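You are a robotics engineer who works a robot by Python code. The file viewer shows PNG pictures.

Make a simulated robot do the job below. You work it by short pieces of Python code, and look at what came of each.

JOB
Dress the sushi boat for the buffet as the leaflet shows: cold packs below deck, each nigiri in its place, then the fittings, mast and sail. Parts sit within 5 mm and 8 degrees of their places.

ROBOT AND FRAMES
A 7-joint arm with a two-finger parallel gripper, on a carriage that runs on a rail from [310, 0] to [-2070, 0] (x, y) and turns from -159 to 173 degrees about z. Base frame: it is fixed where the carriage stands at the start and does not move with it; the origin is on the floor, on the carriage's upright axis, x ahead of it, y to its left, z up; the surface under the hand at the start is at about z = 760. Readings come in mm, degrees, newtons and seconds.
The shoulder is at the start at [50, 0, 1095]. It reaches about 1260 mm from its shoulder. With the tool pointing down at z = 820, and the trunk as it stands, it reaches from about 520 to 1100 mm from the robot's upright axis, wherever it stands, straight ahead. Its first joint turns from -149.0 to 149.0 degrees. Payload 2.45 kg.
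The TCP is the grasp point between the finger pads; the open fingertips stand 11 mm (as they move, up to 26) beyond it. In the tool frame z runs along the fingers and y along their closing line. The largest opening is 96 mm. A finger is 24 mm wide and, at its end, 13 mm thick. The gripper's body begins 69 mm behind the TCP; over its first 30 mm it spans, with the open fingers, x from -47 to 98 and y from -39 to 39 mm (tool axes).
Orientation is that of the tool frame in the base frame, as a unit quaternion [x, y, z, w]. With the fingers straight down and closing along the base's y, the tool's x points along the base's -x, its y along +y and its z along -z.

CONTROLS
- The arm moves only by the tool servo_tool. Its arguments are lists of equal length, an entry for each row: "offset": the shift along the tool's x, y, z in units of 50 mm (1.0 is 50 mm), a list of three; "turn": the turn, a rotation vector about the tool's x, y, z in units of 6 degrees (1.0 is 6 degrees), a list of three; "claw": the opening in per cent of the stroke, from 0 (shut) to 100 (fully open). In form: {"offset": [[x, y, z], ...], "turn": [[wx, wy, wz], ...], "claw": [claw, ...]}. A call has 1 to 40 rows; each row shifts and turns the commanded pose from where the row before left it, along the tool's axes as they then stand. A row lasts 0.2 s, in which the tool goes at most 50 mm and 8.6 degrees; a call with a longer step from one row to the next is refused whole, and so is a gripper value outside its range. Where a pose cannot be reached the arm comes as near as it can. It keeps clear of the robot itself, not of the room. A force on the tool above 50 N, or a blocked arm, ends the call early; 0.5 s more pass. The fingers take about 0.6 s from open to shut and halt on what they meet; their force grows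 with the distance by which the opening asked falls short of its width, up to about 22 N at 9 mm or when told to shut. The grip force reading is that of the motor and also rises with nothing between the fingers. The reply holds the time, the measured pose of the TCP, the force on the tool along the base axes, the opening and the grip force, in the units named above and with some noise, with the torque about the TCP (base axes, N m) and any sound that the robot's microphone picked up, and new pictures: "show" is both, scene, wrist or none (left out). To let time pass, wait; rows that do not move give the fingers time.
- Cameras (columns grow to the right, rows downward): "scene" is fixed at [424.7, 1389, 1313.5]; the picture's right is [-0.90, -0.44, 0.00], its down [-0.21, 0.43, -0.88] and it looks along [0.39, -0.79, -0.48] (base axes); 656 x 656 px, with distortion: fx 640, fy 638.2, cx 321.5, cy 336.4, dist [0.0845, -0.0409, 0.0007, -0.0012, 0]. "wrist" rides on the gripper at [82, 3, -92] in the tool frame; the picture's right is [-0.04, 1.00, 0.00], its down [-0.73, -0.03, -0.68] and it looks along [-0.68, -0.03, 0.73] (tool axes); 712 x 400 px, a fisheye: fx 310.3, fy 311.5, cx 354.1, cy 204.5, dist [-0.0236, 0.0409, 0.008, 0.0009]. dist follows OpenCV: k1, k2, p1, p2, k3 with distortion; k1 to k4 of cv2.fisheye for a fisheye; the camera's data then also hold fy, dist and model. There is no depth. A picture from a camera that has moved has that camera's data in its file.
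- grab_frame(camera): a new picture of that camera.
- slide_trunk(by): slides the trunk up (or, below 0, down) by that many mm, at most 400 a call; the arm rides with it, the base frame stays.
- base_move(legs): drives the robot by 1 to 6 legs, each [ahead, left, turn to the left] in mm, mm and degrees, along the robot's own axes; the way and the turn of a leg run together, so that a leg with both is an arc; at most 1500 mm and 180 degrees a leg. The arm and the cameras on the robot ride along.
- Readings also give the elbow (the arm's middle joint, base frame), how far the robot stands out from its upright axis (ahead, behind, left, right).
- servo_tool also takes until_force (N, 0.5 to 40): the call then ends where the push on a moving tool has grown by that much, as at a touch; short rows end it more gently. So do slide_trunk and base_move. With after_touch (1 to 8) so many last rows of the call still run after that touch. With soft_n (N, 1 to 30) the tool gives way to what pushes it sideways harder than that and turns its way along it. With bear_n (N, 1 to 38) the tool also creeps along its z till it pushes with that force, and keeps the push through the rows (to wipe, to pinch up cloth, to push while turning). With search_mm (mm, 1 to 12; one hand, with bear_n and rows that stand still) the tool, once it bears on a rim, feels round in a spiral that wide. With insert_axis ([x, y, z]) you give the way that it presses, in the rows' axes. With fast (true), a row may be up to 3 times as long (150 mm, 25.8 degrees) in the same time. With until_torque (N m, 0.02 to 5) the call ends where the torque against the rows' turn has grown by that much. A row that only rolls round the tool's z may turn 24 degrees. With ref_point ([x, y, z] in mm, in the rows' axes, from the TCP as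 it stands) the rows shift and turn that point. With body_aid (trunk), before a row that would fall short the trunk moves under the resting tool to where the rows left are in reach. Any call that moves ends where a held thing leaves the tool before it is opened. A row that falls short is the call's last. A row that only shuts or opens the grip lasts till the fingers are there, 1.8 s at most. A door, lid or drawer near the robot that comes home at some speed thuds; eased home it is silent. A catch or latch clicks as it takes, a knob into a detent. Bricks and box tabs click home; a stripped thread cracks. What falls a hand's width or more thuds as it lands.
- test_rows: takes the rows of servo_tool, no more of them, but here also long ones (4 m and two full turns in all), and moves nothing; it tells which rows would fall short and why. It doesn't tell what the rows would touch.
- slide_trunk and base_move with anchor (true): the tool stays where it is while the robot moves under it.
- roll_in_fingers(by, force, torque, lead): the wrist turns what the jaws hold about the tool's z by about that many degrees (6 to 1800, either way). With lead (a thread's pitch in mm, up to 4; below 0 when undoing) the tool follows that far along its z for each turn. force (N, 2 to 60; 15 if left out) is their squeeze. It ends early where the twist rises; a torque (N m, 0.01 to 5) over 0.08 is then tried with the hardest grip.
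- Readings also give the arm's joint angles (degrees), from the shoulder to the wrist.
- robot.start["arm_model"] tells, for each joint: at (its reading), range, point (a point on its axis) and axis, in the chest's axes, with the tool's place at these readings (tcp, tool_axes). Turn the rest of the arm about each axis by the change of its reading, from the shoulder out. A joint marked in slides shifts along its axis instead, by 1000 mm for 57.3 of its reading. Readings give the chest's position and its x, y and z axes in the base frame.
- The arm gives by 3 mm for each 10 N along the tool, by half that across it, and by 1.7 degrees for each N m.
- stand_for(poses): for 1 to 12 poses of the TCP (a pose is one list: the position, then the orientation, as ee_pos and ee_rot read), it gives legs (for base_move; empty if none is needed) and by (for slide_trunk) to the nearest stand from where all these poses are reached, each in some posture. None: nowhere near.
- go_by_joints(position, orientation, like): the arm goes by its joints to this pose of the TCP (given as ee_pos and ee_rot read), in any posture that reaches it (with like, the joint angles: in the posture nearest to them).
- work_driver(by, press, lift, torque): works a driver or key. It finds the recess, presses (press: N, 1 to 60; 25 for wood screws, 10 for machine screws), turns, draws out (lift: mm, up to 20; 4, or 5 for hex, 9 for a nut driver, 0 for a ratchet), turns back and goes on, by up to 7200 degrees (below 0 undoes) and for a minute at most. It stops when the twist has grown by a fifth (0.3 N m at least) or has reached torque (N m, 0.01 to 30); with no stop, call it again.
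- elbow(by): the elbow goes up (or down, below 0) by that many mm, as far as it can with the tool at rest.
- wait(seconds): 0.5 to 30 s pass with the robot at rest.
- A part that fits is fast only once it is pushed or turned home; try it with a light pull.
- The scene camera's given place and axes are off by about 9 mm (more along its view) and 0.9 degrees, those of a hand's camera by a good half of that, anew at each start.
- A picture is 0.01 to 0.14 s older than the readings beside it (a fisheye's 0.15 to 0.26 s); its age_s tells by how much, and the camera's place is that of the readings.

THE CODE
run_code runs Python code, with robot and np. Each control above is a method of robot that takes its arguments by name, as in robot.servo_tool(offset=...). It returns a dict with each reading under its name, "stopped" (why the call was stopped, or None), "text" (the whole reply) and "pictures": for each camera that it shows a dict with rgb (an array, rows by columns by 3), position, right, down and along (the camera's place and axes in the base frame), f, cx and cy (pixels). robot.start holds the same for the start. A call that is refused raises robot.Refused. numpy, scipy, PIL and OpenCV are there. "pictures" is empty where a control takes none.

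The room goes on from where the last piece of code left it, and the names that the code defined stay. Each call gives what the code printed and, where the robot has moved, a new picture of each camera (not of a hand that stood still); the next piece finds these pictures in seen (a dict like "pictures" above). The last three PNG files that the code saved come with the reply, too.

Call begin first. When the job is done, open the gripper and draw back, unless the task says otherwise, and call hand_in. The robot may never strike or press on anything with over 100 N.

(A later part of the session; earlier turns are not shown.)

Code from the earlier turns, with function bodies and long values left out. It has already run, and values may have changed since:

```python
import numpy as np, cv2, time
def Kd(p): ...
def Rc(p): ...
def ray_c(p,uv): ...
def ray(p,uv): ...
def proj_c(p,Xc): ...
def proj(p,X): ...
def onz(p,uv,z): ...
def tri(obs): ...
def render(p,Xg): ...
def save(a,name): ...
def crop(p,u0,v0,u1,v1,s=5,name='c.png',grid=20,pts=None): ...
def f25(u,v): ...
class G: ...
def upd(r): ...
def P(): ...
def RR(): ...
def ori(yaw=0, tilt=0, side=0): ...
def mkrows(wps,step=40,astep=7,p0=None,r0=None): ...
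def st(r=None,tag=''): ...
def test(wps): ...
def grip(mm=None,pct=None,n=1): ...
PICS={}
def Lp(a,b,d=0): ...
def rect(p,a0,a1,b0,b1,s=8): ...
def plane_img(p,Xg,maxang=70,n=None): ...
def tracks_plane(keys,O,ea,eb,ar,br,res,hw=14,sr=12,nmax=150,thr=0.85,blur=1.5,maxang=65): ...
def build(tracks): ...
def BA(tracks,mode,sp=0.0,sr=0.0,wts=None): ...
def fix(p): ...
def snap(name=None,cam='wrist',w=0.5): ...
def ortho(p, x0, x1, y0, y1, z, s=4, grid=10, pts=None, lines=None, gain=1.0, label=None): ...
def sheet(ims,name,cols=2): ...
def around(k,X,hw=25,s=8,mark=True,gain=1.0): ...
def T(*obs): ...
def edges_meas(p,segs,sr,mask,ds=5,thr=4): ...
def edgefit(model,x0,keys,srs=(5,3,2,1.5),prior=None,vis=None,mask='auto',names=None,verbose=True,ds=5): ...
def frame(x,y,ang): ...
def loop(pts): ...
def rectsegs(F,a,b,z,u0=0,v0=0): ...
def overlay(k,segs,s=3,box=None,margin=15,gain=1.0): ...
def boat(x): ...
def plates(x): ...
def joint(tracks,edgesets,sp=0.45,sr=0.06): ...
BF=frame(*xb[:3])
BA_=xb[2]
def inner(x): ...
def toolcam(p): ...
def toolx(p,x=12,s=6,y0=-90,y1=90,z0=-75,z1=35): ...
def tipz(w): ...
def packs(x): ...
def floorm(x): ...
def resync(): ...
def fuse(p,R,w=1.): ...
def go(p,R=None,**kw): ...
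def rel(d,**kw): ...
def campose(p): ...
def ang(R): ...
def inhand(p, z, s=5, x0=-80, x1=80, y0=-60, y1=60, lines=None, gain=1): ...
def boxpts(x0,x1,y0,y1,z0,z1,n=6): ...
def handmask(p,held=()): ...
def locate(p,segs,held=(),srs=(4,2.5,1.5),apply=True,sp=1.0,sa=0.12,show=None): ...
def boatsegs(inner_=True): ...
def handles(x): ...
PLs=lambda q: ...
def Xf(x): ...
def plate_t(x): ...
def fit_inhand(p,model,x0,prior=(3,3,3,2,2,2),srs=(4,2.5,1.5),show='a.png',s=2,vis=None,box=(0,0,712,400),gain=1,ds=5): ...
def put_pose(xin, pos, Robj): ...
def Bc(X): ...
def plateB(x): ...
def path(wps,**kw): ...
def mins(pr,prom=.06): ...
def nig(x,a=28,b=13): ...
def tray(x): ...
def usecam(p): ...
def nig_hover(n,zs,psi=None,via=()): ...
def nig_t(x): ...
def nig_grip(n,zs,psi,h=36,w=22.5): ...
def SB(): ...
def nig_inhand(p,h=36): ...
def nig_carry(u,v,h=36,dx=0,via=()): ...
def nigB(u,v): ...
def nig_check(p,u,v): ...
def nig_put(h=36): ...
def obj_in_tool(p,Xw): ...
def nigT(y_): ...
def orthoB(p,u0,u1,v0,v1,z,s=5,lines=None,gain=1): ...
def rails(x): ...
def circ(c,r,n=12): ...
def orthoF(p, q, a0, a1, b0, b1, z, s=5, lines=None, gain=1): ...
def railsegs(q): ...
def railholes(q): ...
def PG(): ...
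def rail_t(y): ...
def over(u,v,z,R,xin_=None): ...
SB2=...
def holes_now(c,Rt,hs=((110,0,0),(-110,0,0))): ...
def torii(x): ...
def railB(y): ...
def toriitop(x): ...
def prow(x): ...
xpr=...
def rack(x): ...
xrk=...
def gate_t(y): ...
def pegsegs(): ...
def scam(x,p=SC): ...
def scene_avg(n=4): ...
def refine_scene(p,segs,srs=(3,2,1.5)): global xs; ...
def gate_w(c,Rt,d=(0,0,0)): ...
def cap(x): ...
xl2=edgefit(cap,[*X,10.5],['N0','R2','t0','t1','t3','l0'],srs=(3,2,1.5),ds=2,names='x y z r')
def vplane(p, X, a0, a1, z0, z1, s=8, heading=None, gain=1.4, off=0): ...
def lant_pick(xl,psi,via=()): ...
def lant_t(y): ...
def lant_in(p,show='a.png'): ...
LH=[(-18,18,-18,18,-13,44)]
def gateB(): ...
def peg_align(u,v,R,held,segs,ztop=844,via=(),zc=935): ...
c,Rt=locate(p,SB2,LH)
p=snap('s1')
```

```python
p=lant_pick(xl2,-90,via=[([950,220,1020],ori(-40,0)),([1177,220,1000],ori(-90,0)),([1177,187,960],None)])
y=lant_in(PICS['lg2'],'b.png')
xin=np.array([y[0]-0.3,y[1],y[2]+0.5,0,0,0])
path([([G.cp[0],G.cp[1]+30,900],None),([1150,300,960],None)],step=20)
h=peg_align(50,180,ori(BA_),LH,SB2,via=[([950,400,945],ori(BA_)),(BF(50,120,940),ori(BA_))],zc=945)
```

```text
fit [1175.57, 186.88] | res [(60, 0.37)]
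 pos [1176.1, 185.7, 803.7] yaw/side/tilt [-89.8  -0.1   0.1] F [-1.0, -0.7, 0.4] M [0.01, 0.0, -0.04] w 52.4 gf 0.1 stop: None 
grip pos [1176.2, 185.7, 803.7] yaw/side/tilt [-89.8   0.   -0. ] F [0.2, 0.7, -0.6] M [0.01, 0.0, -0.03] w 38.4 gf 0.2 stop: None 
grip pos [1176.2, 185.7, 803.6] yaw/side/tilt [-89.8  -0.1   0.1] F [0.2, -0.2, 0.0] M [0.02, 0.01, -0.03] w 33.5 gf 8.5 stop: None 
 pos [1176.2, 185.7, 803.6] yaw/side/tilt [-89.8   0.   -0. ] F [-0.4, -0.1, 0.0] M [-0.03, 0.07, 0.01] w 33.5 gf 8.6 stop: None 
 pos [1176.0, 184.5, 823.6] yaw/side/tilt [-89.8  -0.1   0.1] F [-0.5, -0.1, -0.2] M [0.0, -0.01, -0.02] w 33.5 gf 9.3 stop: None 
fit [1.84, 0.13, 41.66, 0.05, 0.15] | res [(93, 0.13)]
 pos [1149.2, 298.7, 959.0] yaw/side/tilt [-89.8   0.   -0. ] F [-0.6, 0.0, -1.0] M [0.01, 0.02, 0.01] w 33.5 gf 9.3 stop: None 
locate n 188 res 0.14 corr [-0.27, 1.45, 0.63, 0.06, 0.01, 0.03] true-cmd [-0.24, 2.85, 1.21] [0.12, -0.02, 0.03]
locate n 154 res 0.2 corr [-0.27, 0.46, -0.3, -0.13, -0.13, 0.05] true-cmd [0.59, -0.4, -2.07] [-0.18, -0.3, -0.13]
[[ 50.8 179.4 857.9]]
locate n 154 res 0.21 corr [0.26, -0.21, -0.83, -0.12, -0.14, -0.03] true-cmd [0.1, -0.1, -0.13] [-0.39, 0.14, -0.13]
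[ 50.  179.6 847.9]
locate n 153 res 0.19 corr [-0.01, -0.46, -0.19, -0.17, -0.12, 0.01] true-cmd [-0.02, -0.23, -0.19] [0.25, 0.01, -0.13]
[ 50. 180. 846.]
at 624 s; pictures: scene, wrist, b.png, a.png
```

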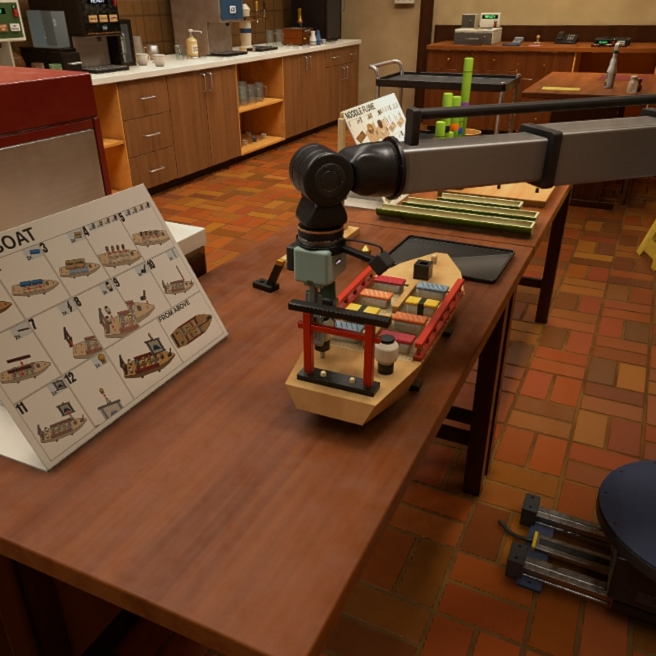

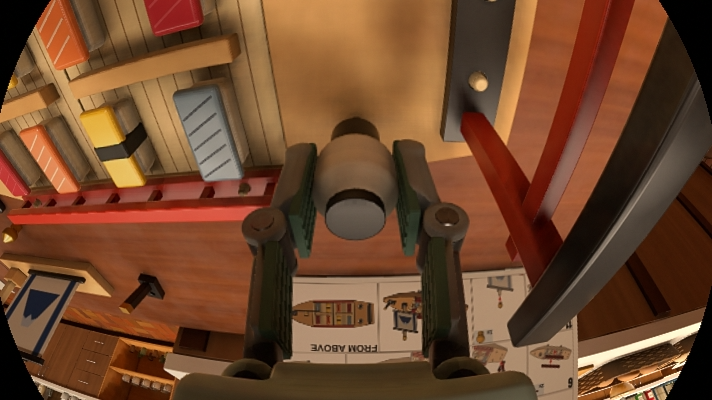

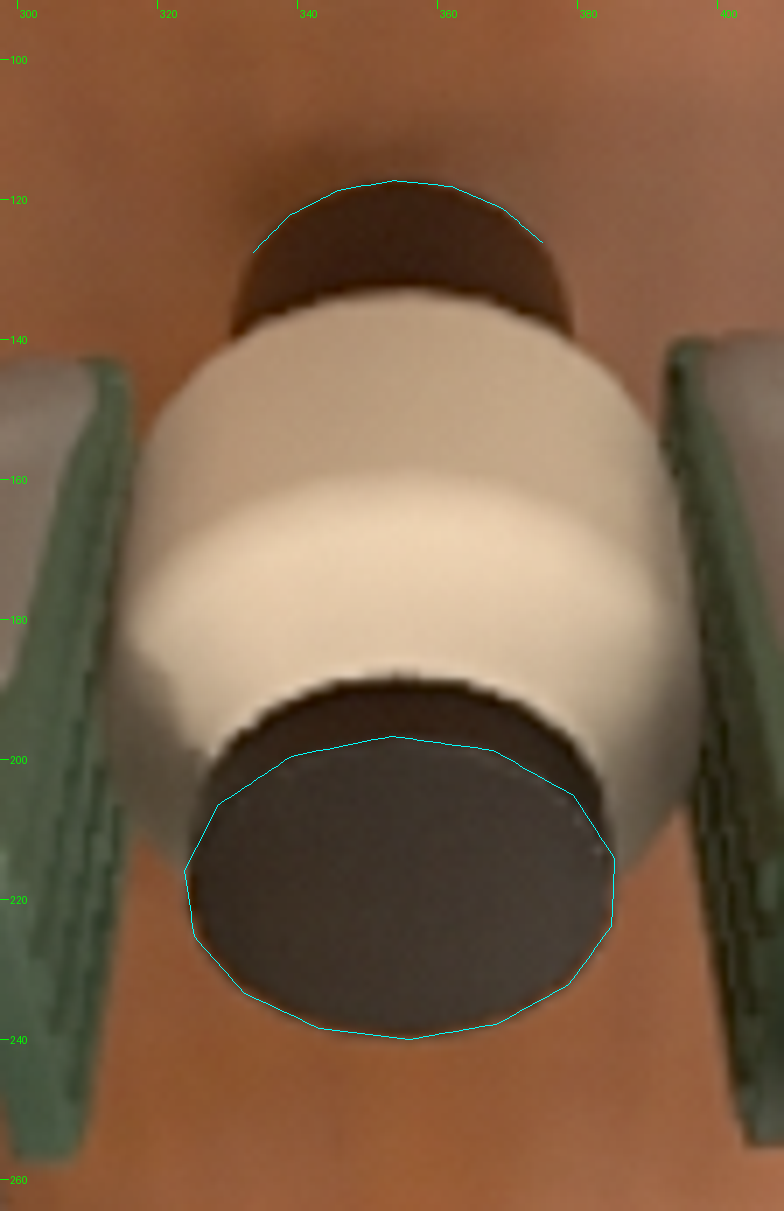

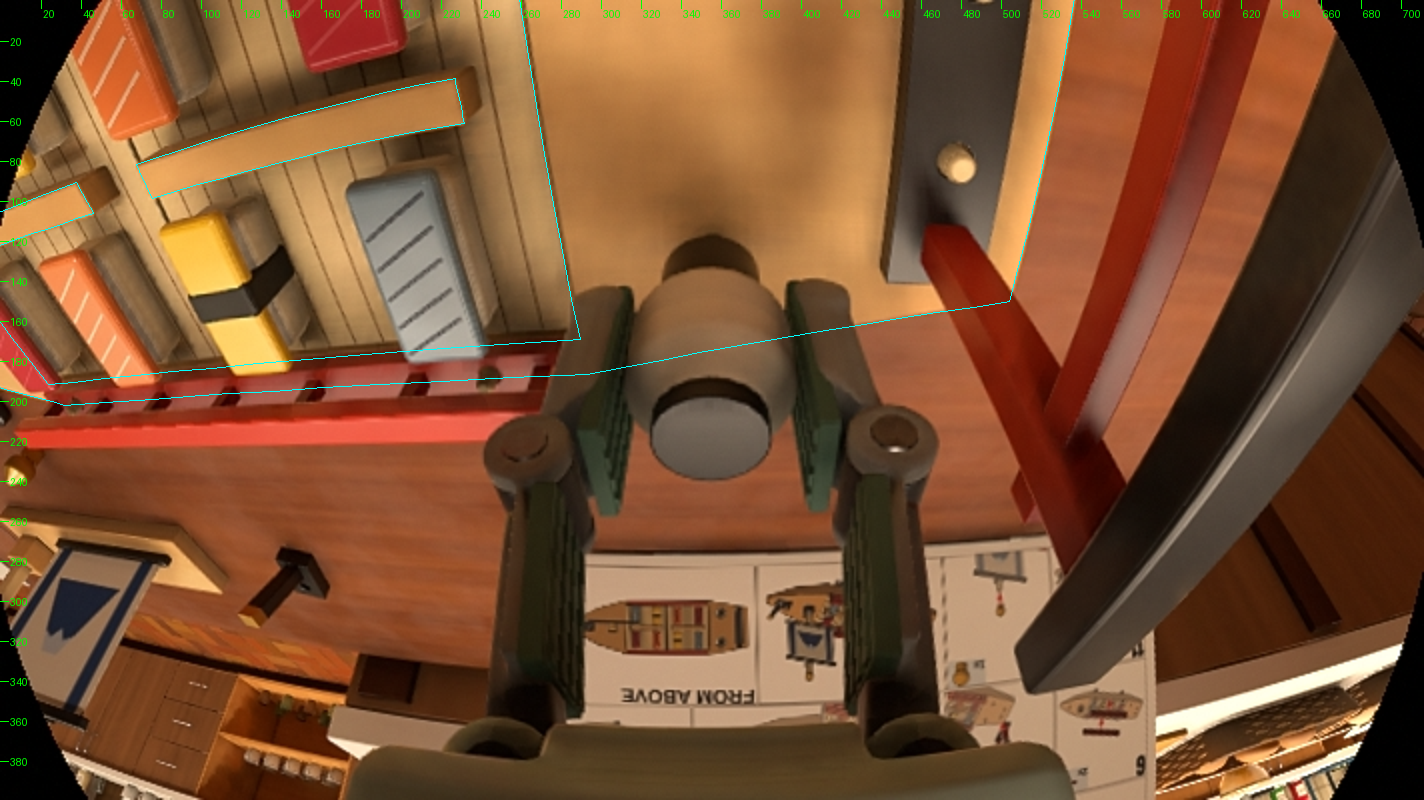

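```python
r=rel([0,0,-18.5],step=1.2,until_force=3,free=False)
p=snap('l6'); c,Rt=locate(p,SB2,LH); h=holes_now(c,Rt,[(0,0,0)])[0]; print(h); st()
assert h[2]<831.5
grip(41); rel([0,0,70],step=12)
G.claw=100
path([(BF(50,100,960),None),(BF(10,-225,915),ori(0,-10))],step=35); p=snap('b0'); locate(p,SB2)
go(BF(0,-250,915),ori(-88,-10)); p=snap('b1'); locate(p,SB2)
ims=[]
for k in('b0','b1','n4','A10'): ims.append(orthoB(k,-22,22,-288,-244,844,9,gain=1.2))
for k in('b0','b1','n4','A10'): ims.append(orthoB(k,-22,22,-207,-163,860,9,gain=2))
sheet(ims,'a.png',4)
sheet([vplane(k,(1085.6,301.4),-55,45,750,850,6,heading=hd,gain=1.8) for k,hd in(('t3',-101.5),('l0',-101.5),('lg2',-101.5))],'b.png',3)
```

```text
pos [793.8, 629.0, 872.5] yaw/side/tilt [ 1.6  0.5 -0.1] F [0.1, 0.3, 0.5] M [0.01, 0.03, -0.06] w 33.5 gf 8.9 stop: stopped in row 16: the force on the tool changed by as much as was asked; the commanded pose now lies on the row's line, as far along as the tool got 
locate n 141 res 0.24 corr [-1.12, 0.88, -0.66, -0.04, -0.07, -0.02] true-cmd [-1.42, 0.92, 0.24] [-0.12, -0.14, -0.06]
[ 49.9 180.3 830.6]
 pos [793.8, 629.0, 872.5] yaw/side/tilt [ 1.6  0.5 -0.1] F [-0.4, 0.4, -0.1] M [-0.02, -0.02, 0.01] w 33.5 gf 9.2 stop: None 
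grip pos [793.8, 629.0, 872.5] yaw/side/tilt [ 2.1  0.3 -0.1] F [-0.1, 1.0, 0.9] M [-0.02, -0.04, 0.03] w 40.6 gf 0.0 stop: None 
 pos [793.3, 628.9, 943.5] yaw/side/tilt [ 2.1  0.3 -0.1] F [1.2, 0.4, 0.6] M [-0.01, 0.01, 0.02] w 40.6 gf 0.1 stop: None 
 pos [764.6, 224.0, 916.9] yaw/side/tilt [  0.2   0.  -10.1] F [-1.0, 0.1, -0.1] M [0.0, 0.0, -0.03] w 95.9 gf 0.0 stop: None 
locate n 218 res 0.15 corr [0.38, -0.25, 0.78, -0.1, -0.11, 0.09] true-cmd [0.17, -0.93, 0.4] [-0.08, -0.14, 0.17]
 pos [754.4, 199.0, 914.8] yaw/side/tilt [-88.3  -0.4 -10. ] F [-1.1, 0.2, 0.7] M [0.01, 0.03, 0.01] w 95.9 gf 0.0 stop: None 
locate n 96 res 0.08 corr [1.12, -0.41, 0.5, -0.01, -0.02, 0.05] true-cmd [1.06, 1.56, 0.51] [-0.02, 0.3, -0.03]
at 638 s; pictures: scene, wrist, a.png, b.png
```

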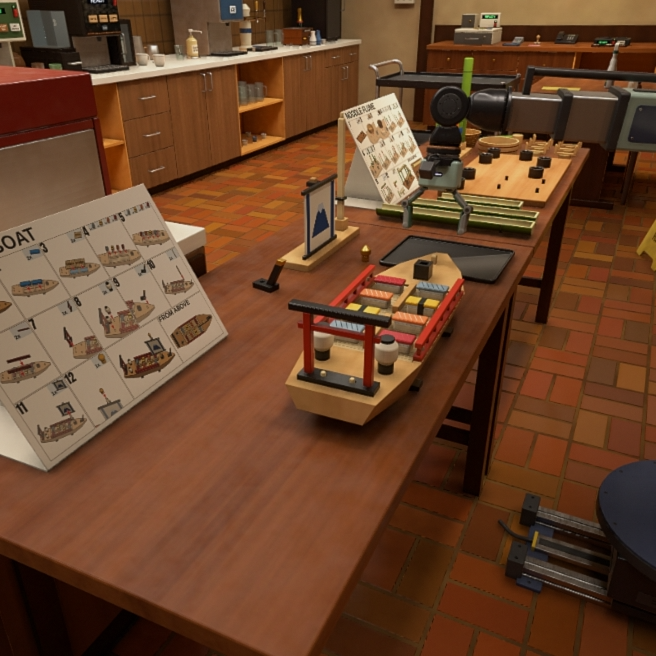

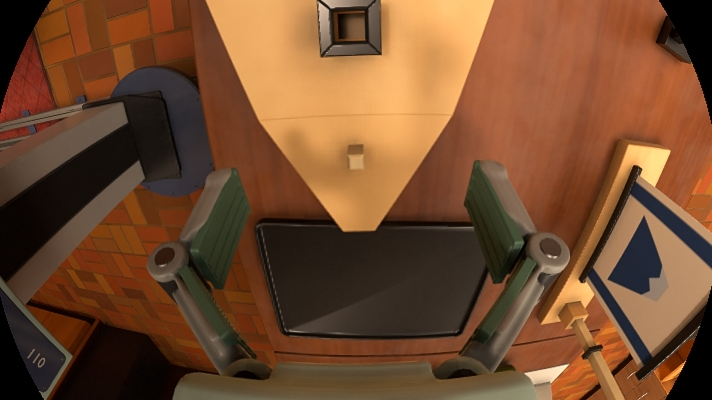

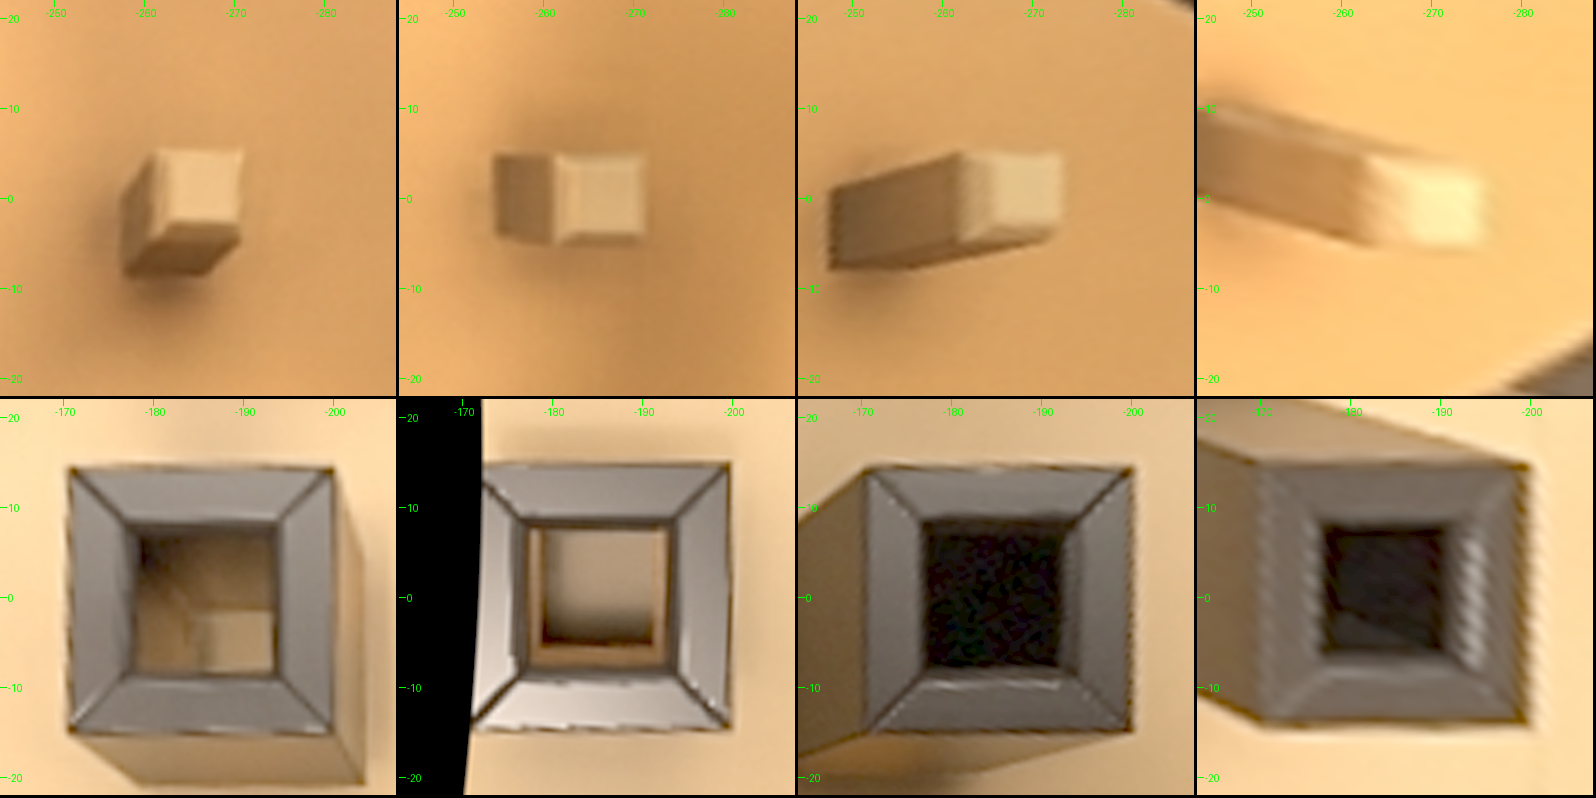

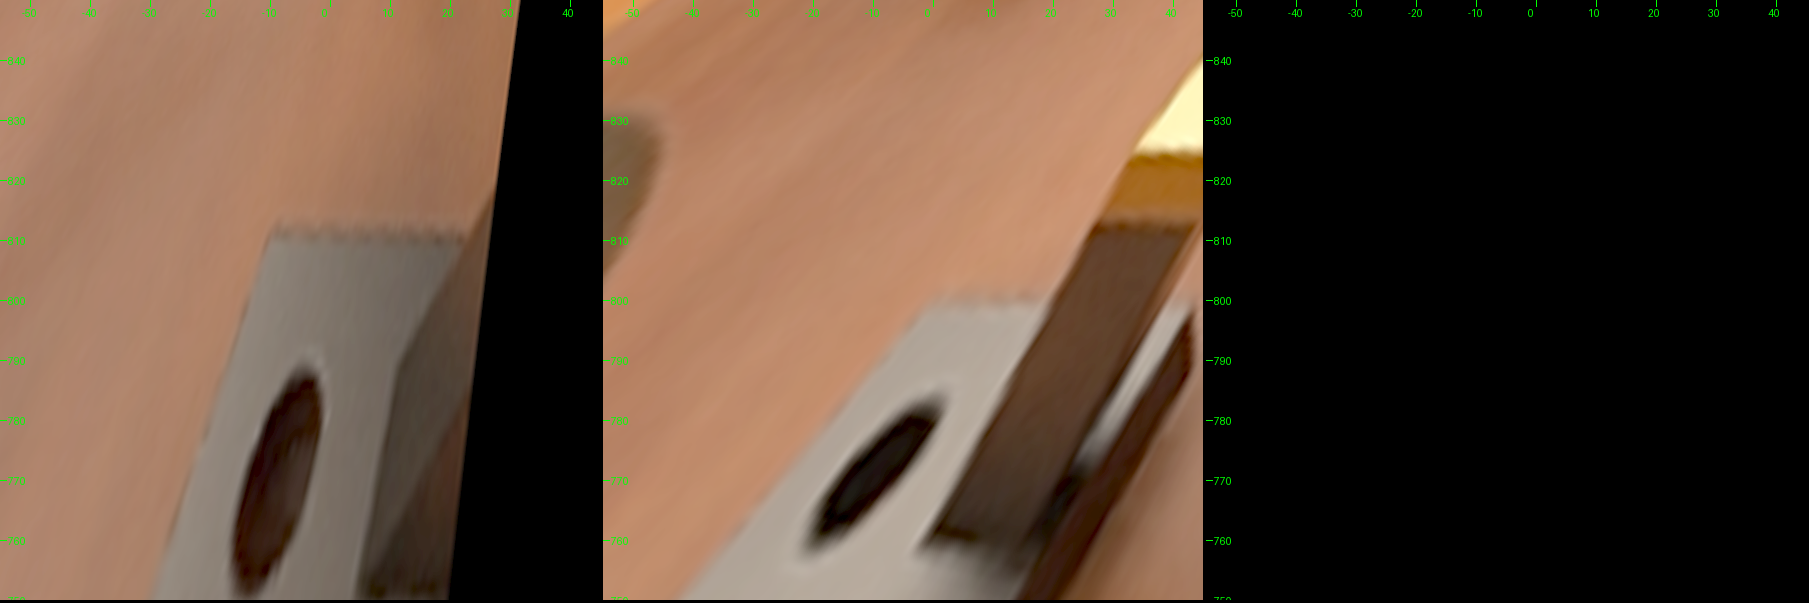

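```python
psi=xpr[2]+180; Fp=frame(*xpr[:3]); g=Fp(8,0,788.3)
G.claw=46/96*100
path([([850,260,940],ori(0,0)),([1000,300,920],ori(90,0)),([g[0],g[1],900],ori(psi)),([g[0],g[1],862],None)],step=35)
p=snap('p0'); handmask(p); usecam(p)
y=edgefit(lambda y:prow(np.r_[y,xpr[3:]]),xpr[:3],[p],srs=(5,3,2,1.5),ds=2)
Fp=frame(*y); g=Fp(8,0,788.3); psi=y[2]+180
r=go([g[0],g[1],805],ori(psi),step=7,until_force=2.5,free=False); assert not r['stopped']
p=snap('p1'); handmask(p); usecam(p)
y=edgefit(lambda y:prow(np.r_[y,xpr[3:]]),y,[p],srs=(5,3,2,1.5),ds=2)
sheet([overlay(k,prow(np.r_[y,xpr[3:]]),6,margin=40,gain=1.5) for k in('p0','p1')],'a.png')
```

```text
pos [1092.0, 297.6, 863.1] yaw/side/tilt [168.1   0.   -0. ] F [0.3, -0.2, 0.4] M [-0.01, 0.03, 0.0] w 46.2 gf 0.0 stop: None 
fit [1085.66, 301.08, -12.1] | res [(92, 0.23)]
 pos [1092.9, 299.8, 805.8] yaw/side/tilt [168.1   0.   -0. ] F [0.0, 0.4, -0.1] M [0.0, 0.02, 0.0] w 46.2 gf 0.0 stop: None 
fit [1082.14, 301.52, -14.24] | res [(104, 0.58)]
at 650 s; pictures: scene, wrist, a.png
```

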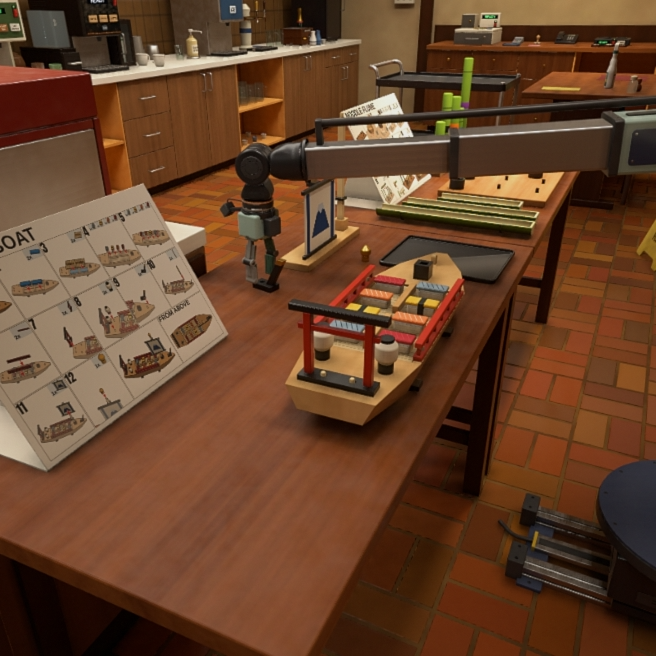

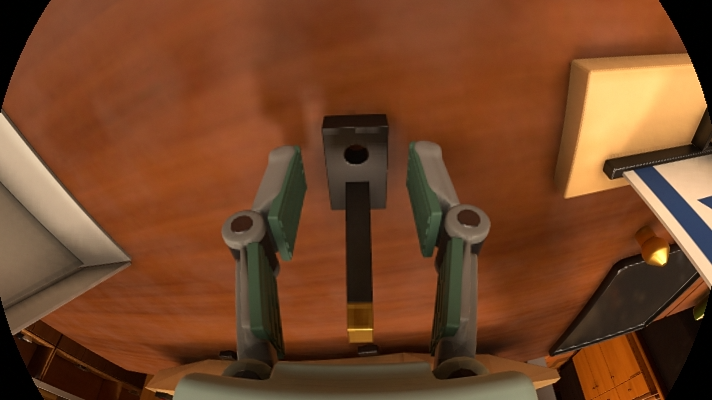

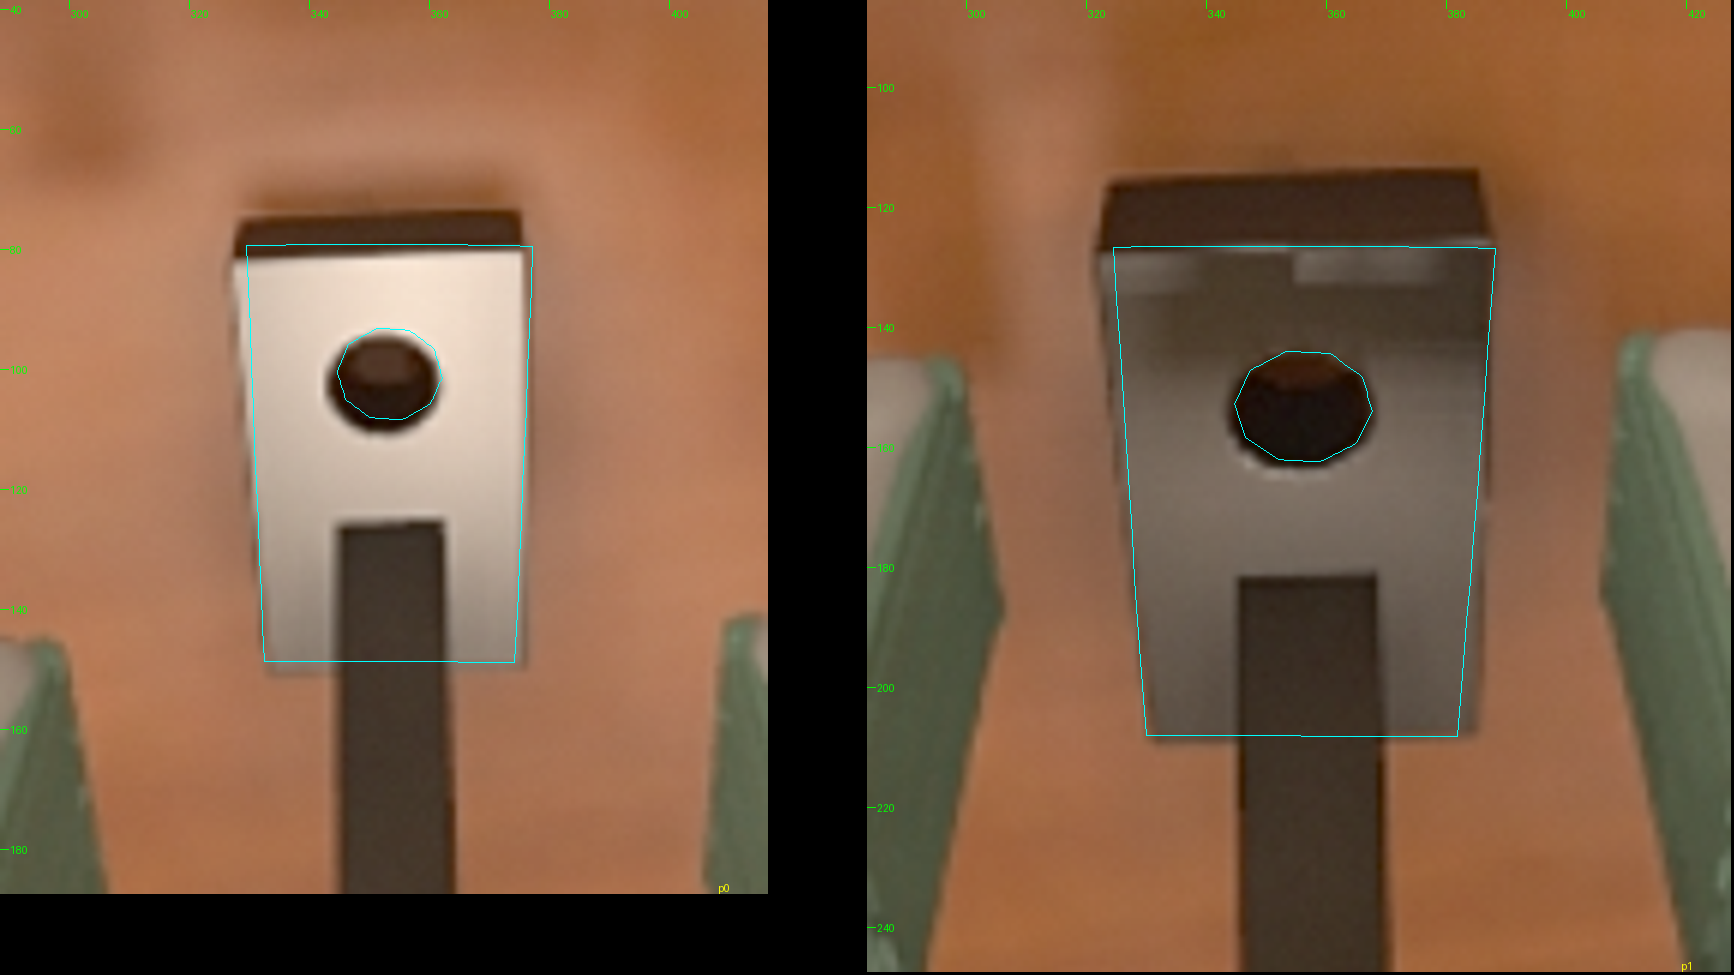

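```python
def prow2(x):
    F=frame(*x[:3]); return rectsegs(F,x[3],x[4],x[5])+circ(F(x[6],0,x[5]),x[7],12)
for z0,x0_ in((772,1083),):
    xpr2=edgefit(prow2,[x0_,301.6,-12,25,15,z0,11,5.7],['R2','N0','R3','t0','t1','l0','p0','p1'],srs=(2.5,2,1.5),ds=2.5,names='x y a hl hw z ho hr')
sheet([overlay(k,prow2(xpr2),5,margin=22,gain=1.6) for k in('R2','R3','t1','l0','p0','p1')],'a.png',3)
```

```text
fit {'x': 1083.62, 'y': 301.81, 'a': -12.23, 'hl': 25.35, 'hw': 14.94, 'z': 772.43, 'ho': 10.89, 'hr': 5.74} | res [(17, 0.72), (39, 0.17), (57, 0.44), (75, 0.53), (85, 0.15), (60, 0.34), (92, 0.51), (106, 0.64)]
at 650 s; pictures: a.png
```

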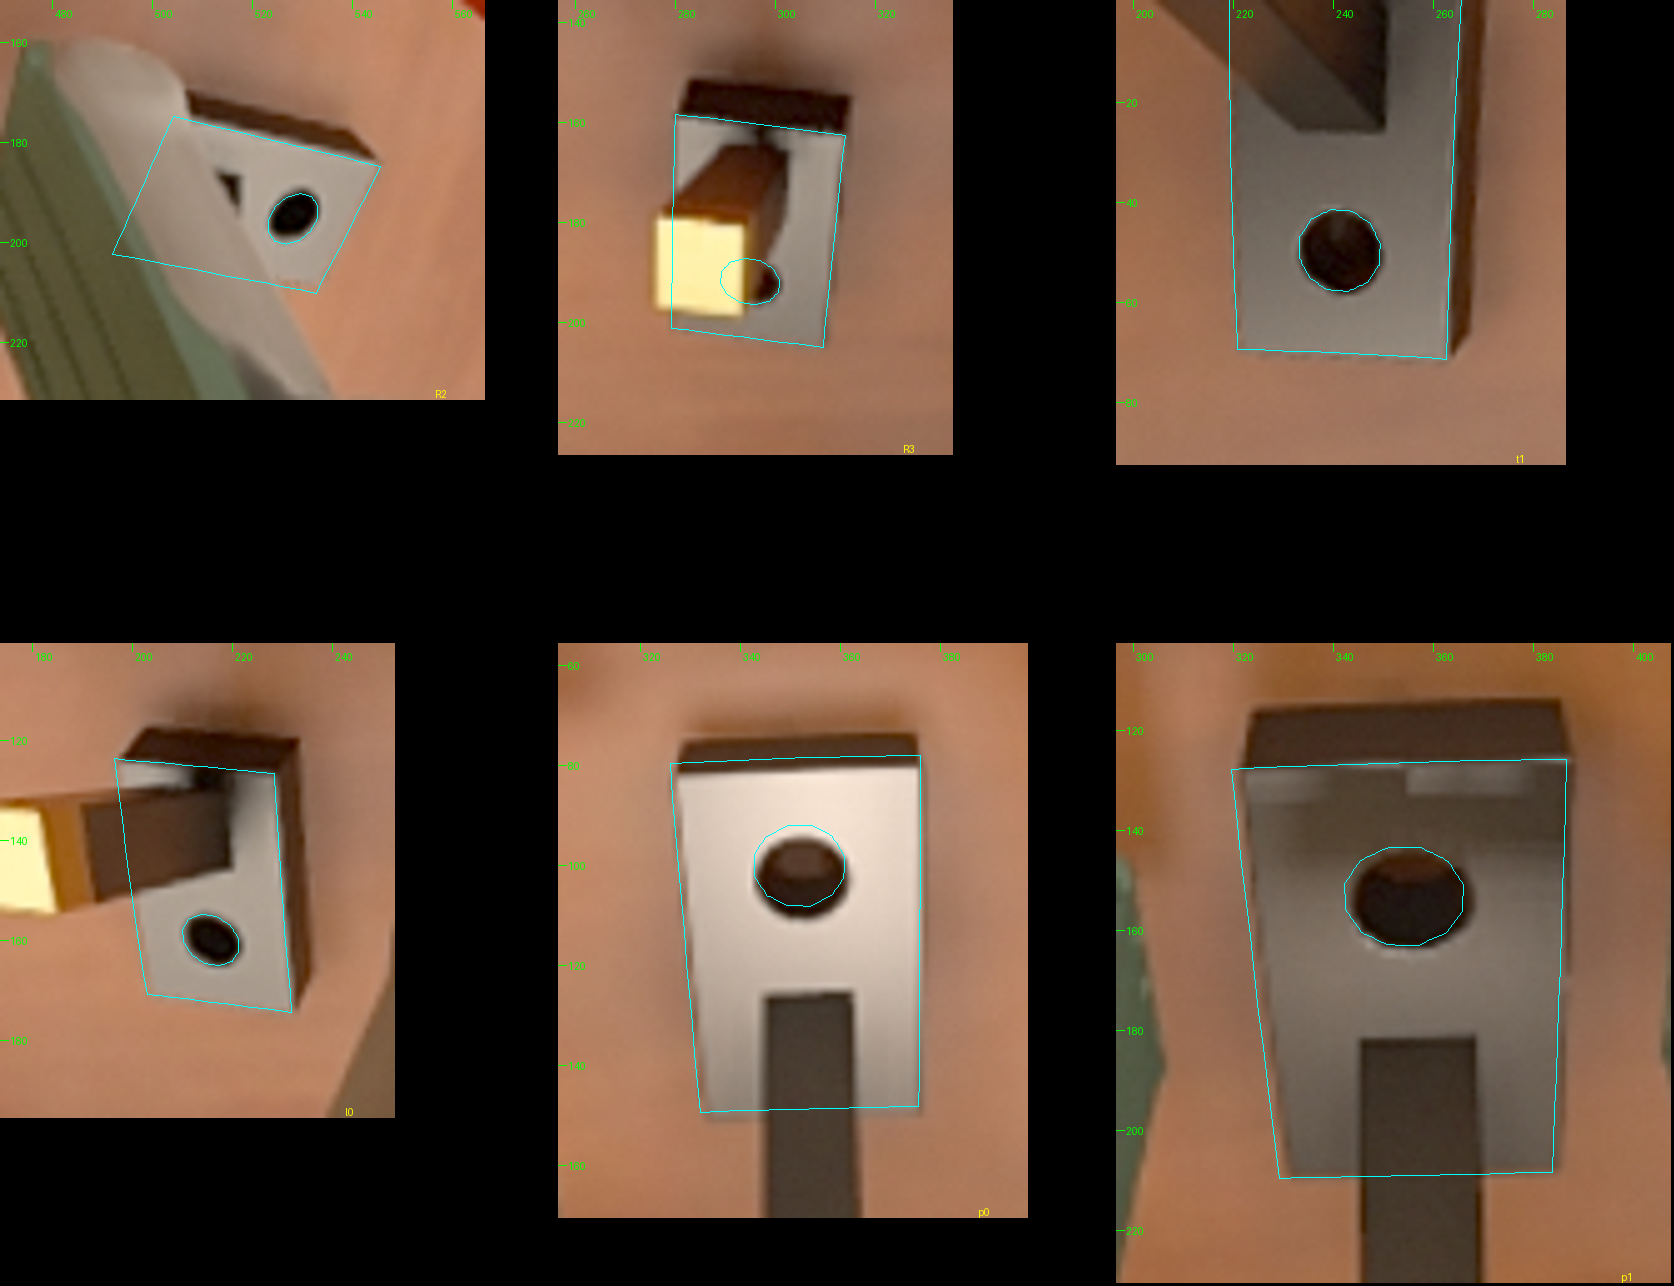

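```python
PD=[25.1,14.8,772,11,5.75]
y=edgefit(lambda y:prow2(np.r_[y,PD]),xpr2[:3],['p1'],srs=(2.5,2,1.5),ds=2)
Fp=frame(*y); g=Fp(9,0,789); psi=y[2]+180
r=go(g,ori(psi),step=5,until_force=2.5,free=False); assert not r['stopped']
grip(34); grip(0); st()
rel([0,0,25],step=8); p=snap('p2'); st()
def prow_t(y):
    F=Xf(np.r_[y[0],y[1],y[2],0,y[3],y[4]])
    S=[((14.1,-14,-12),(14.1,14,-12)),((14.1,-14,0),(14.1,14,0)),((-36.1,-14,-12),(-36.1,-7,-12)),((-36.1,7,-12),(-36.1,14,-12))]+circ((0,0,-12),5.75,12)
    return [(F(*a),F(*b)) for a,b in S]
def prow_in(p,show='a.png'):
    tc=toolcam(p); tc['mask']=np.ones((400,712),np.uint8)
    y=edgefit(prow_t,[2,0,29,0,0],[tc],srs=(4,2.5,1.5),prior=[3,1,.7,.3,.5],ds=2)
    if show: overlay(tc,prow_t(y),7,margin=25,gain=1.6).save(show)
    return np.r_[y[:3],0,y[3],y[4]]
xin=prow_in(p)
```

```text
fit [1082.83, 301.43, -12.31] | res [(117, 0.44)]
 pos [1089.7, 300.4, 789.2] yaw/side/tilt [167.5  -0.1   0. ] F [0.6, -0.1, 0.1] M [-0.01, 0.02, 0.03] w 46.2 gf 0.0 stop: None 
grip pos [1089.6, 300.4, 789.2] yaw/side/tilt [167.5  -0.1   0. ] F [0.0, 0.1, -1.2] M [0.03, -0.04, -0.03] w 34.3 gf 0.1 stop: None 
grip pos [1089.7, 300.5, 789.2] yaw/side/tilt [167.5  -0.1   0. ] F [-0.8, 0.0, 0.3] M [0.04, -0.02, 0.0] w 29.9 gf 22.0 stop: None 
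 pos [1089.7, 300.5, 789.2] yaw/side/tilt [167.5  -0.1   0. ] F [-0.8, 0.0, 0.3] M [0.04, -0.02, 0.0] w 29.9 gf 22.0 stop: None 
 pos [1090.0, 300.2, 814.2] yaw/side/tilt [167.5  -0.1   0. ] F [1.0, 0.0, 0.2] M [-0.01, -0.01, -0.02] w 29.9 gf 22.0 stop: None 
 pos [1090.1, 300.2, 814.2] yaw/side/tilt [167.5  -0.1   0. ] F [0.7, 0.7, -0.8] M [0.01, 0.0, 0.01] w 29.9 gf 22.0 stop: None 
fit [3.26, -0.23, 27.54, -0.17, -0.09] | res [(92, 0.31)]
at 655 s; pictures: scene, wrist, a.png
```

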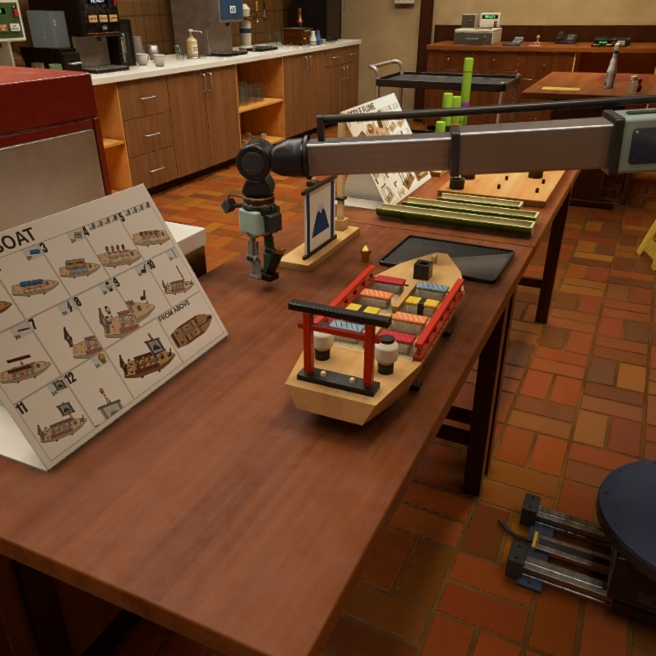

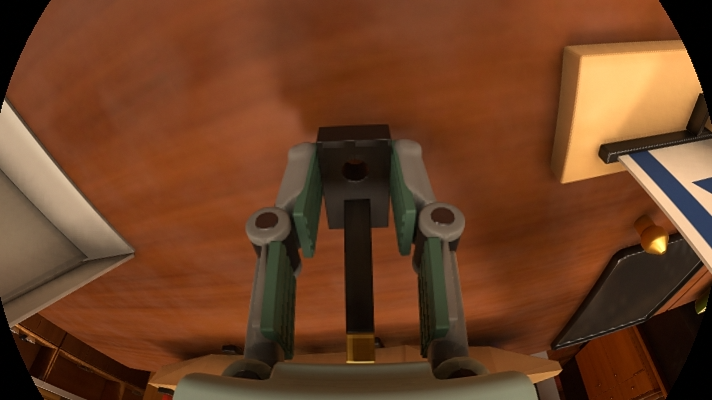

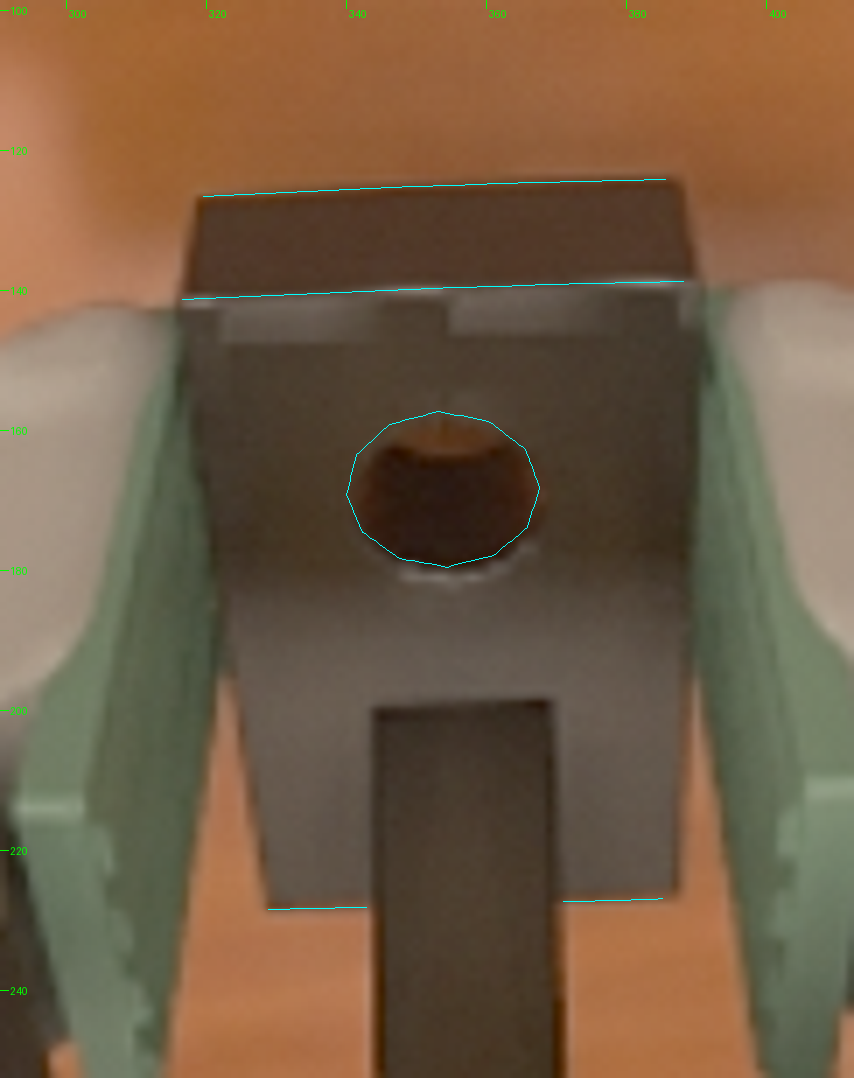

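```python
xin=np.array([2.8,0.1,28.1,0,0,0])
PH=[(-35,19,-16,16,14,30),(-62,-5,-8,8,-42,16)]
def sock(): 
    F=frame(*BF(0,-185.2,0)[:2],BA_); return rectsegs(F,14.6,14.6,859.9)
SBb=boatsegs(False)+sock()
h=peg_align(0,-265.2,ori(BA_-90),PH,SBb,ztop=848,via=[([950,270,930],ori(70,0)),([830,200,930],ori(-30,0))],zc=930)
```

```text
locate n 49 res 0.06 corr [0.25, -0.04, 0.47, 0.01, -0.0, 0.02] true-cmd [0.27, 0.68, 0.06] [0.03, 0.05, -0.1]
locate n 43 res 0.1 corr [1.37, 0.45, -0.02, 0.01, -0.03, 0.02] true-cmd [-0.74, -0.02, 0.68] [0.13, 0.04, -0.01]
[[  -0.8 -265.1  864.7]]
locate n 60 res 0.07 corr [0.79, 0.73, 0.81, -0.01, -0.01, 0.02] true-cmd [0.15, 0.93, 0.04] [0.09, 0.1, -0.05]
[   0.1 -264.2  852. ]
locate n 59 res 0.06 corr [-0.06, -0.26, 0.38, -0.03, 0.0, 0.01] true-cmd [0.74, 0.01, -0.25] [0.17, 0.1, 0.02]
[   0.7 -265.1  850. ]
at 671 s; pictures: scene, wrist, a.png
```

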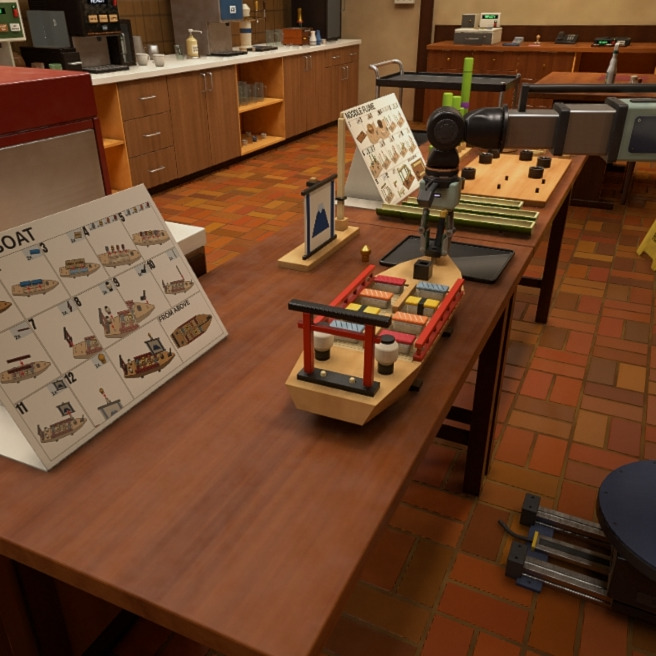

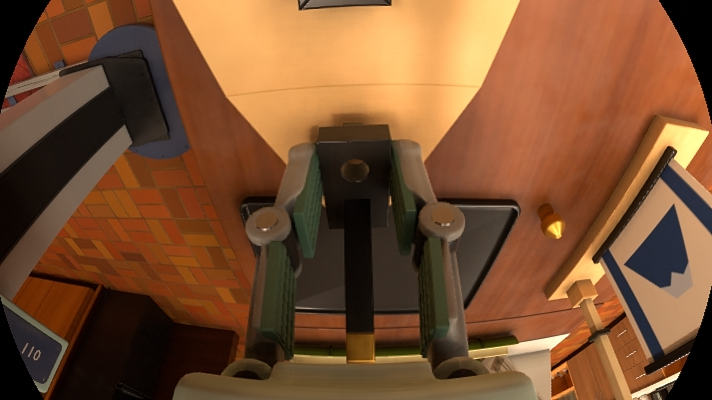

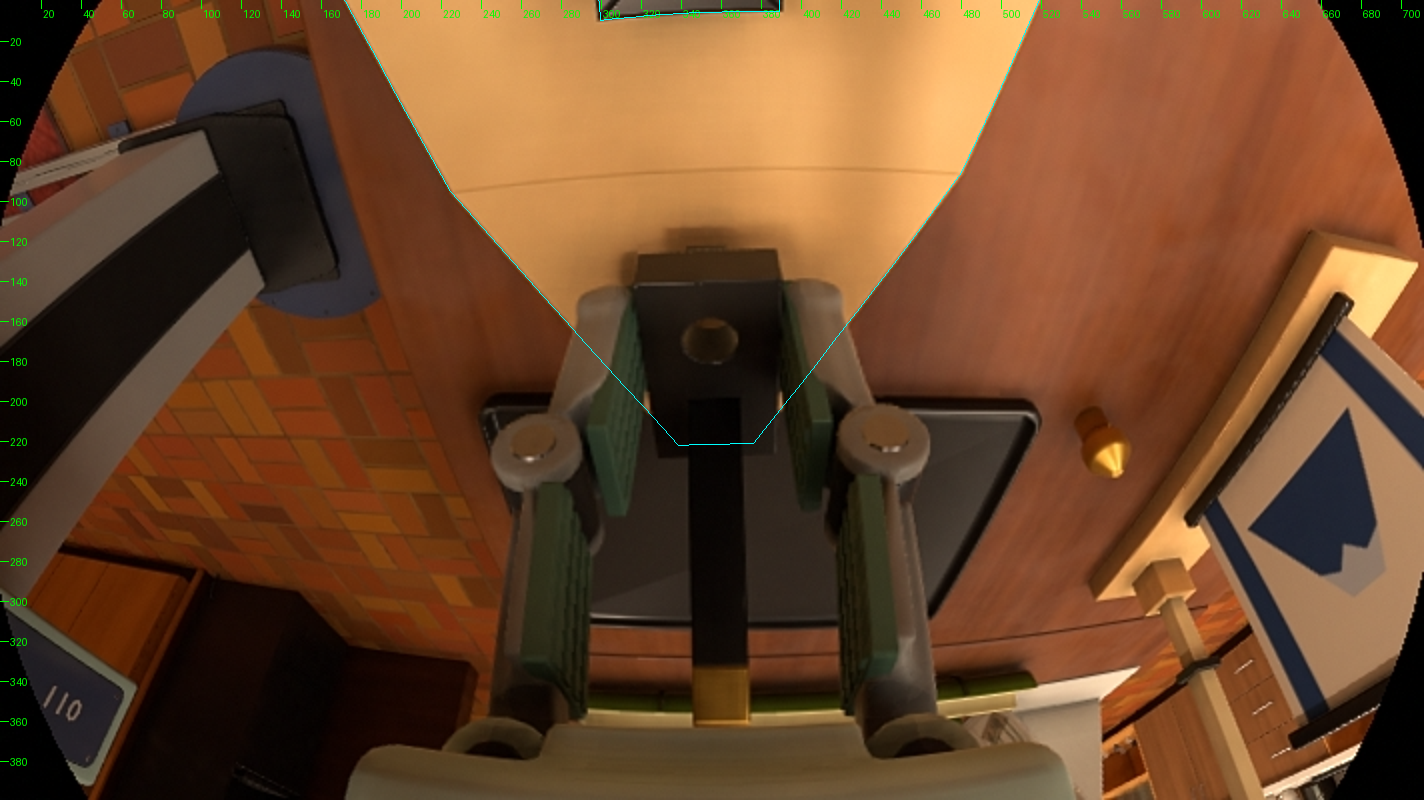

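```python
r=rel([-0.4,0,-22.5],step=1.2,until_force=3,free=False)
p=snap('p5'); c,Rt=locate(p,SBb,PH); h=holes_now(c,Rt,[(0,0,0)])[0]; print(h); st(); prow_in(p,'b.png')
```

```text
pos [752.8, 180.9, 874.4] yaw/side/tilt [-88.2  -0.1  -0.2] F [-0.1, -0.2, -0.6] M [0.01, 0.01, 0.03] w 29.9 gf 21.6 stop: stopped in row 5: the force on the tool changed by as much as was asked; the commanded pose now lies on the row's line, as far along as the tool got 
locate n 61 res 0.07 corr [0.37, -0.0, -0.65, -0.02, -0.01, 0.0] true-cmd [2.17, 0.26, 1.4] [-0.12, 0.01, -0.07]
[   0.6 -264.7  847.7]
 pos [752.8, 180.9, 874.5] yaw/side/tilt [-88.2  -0.1  -0.2] F [-0.5, 0.9, 0.2] M [0.02, -0.03, 0.03] w 29.9 gf 21.3 stop: None 
fit [2.16, 0.29, 28.41, 0.05, -0.15] | res [(90, 0.3)]
at 673 s; pictures: scene, wrist, b.png
```

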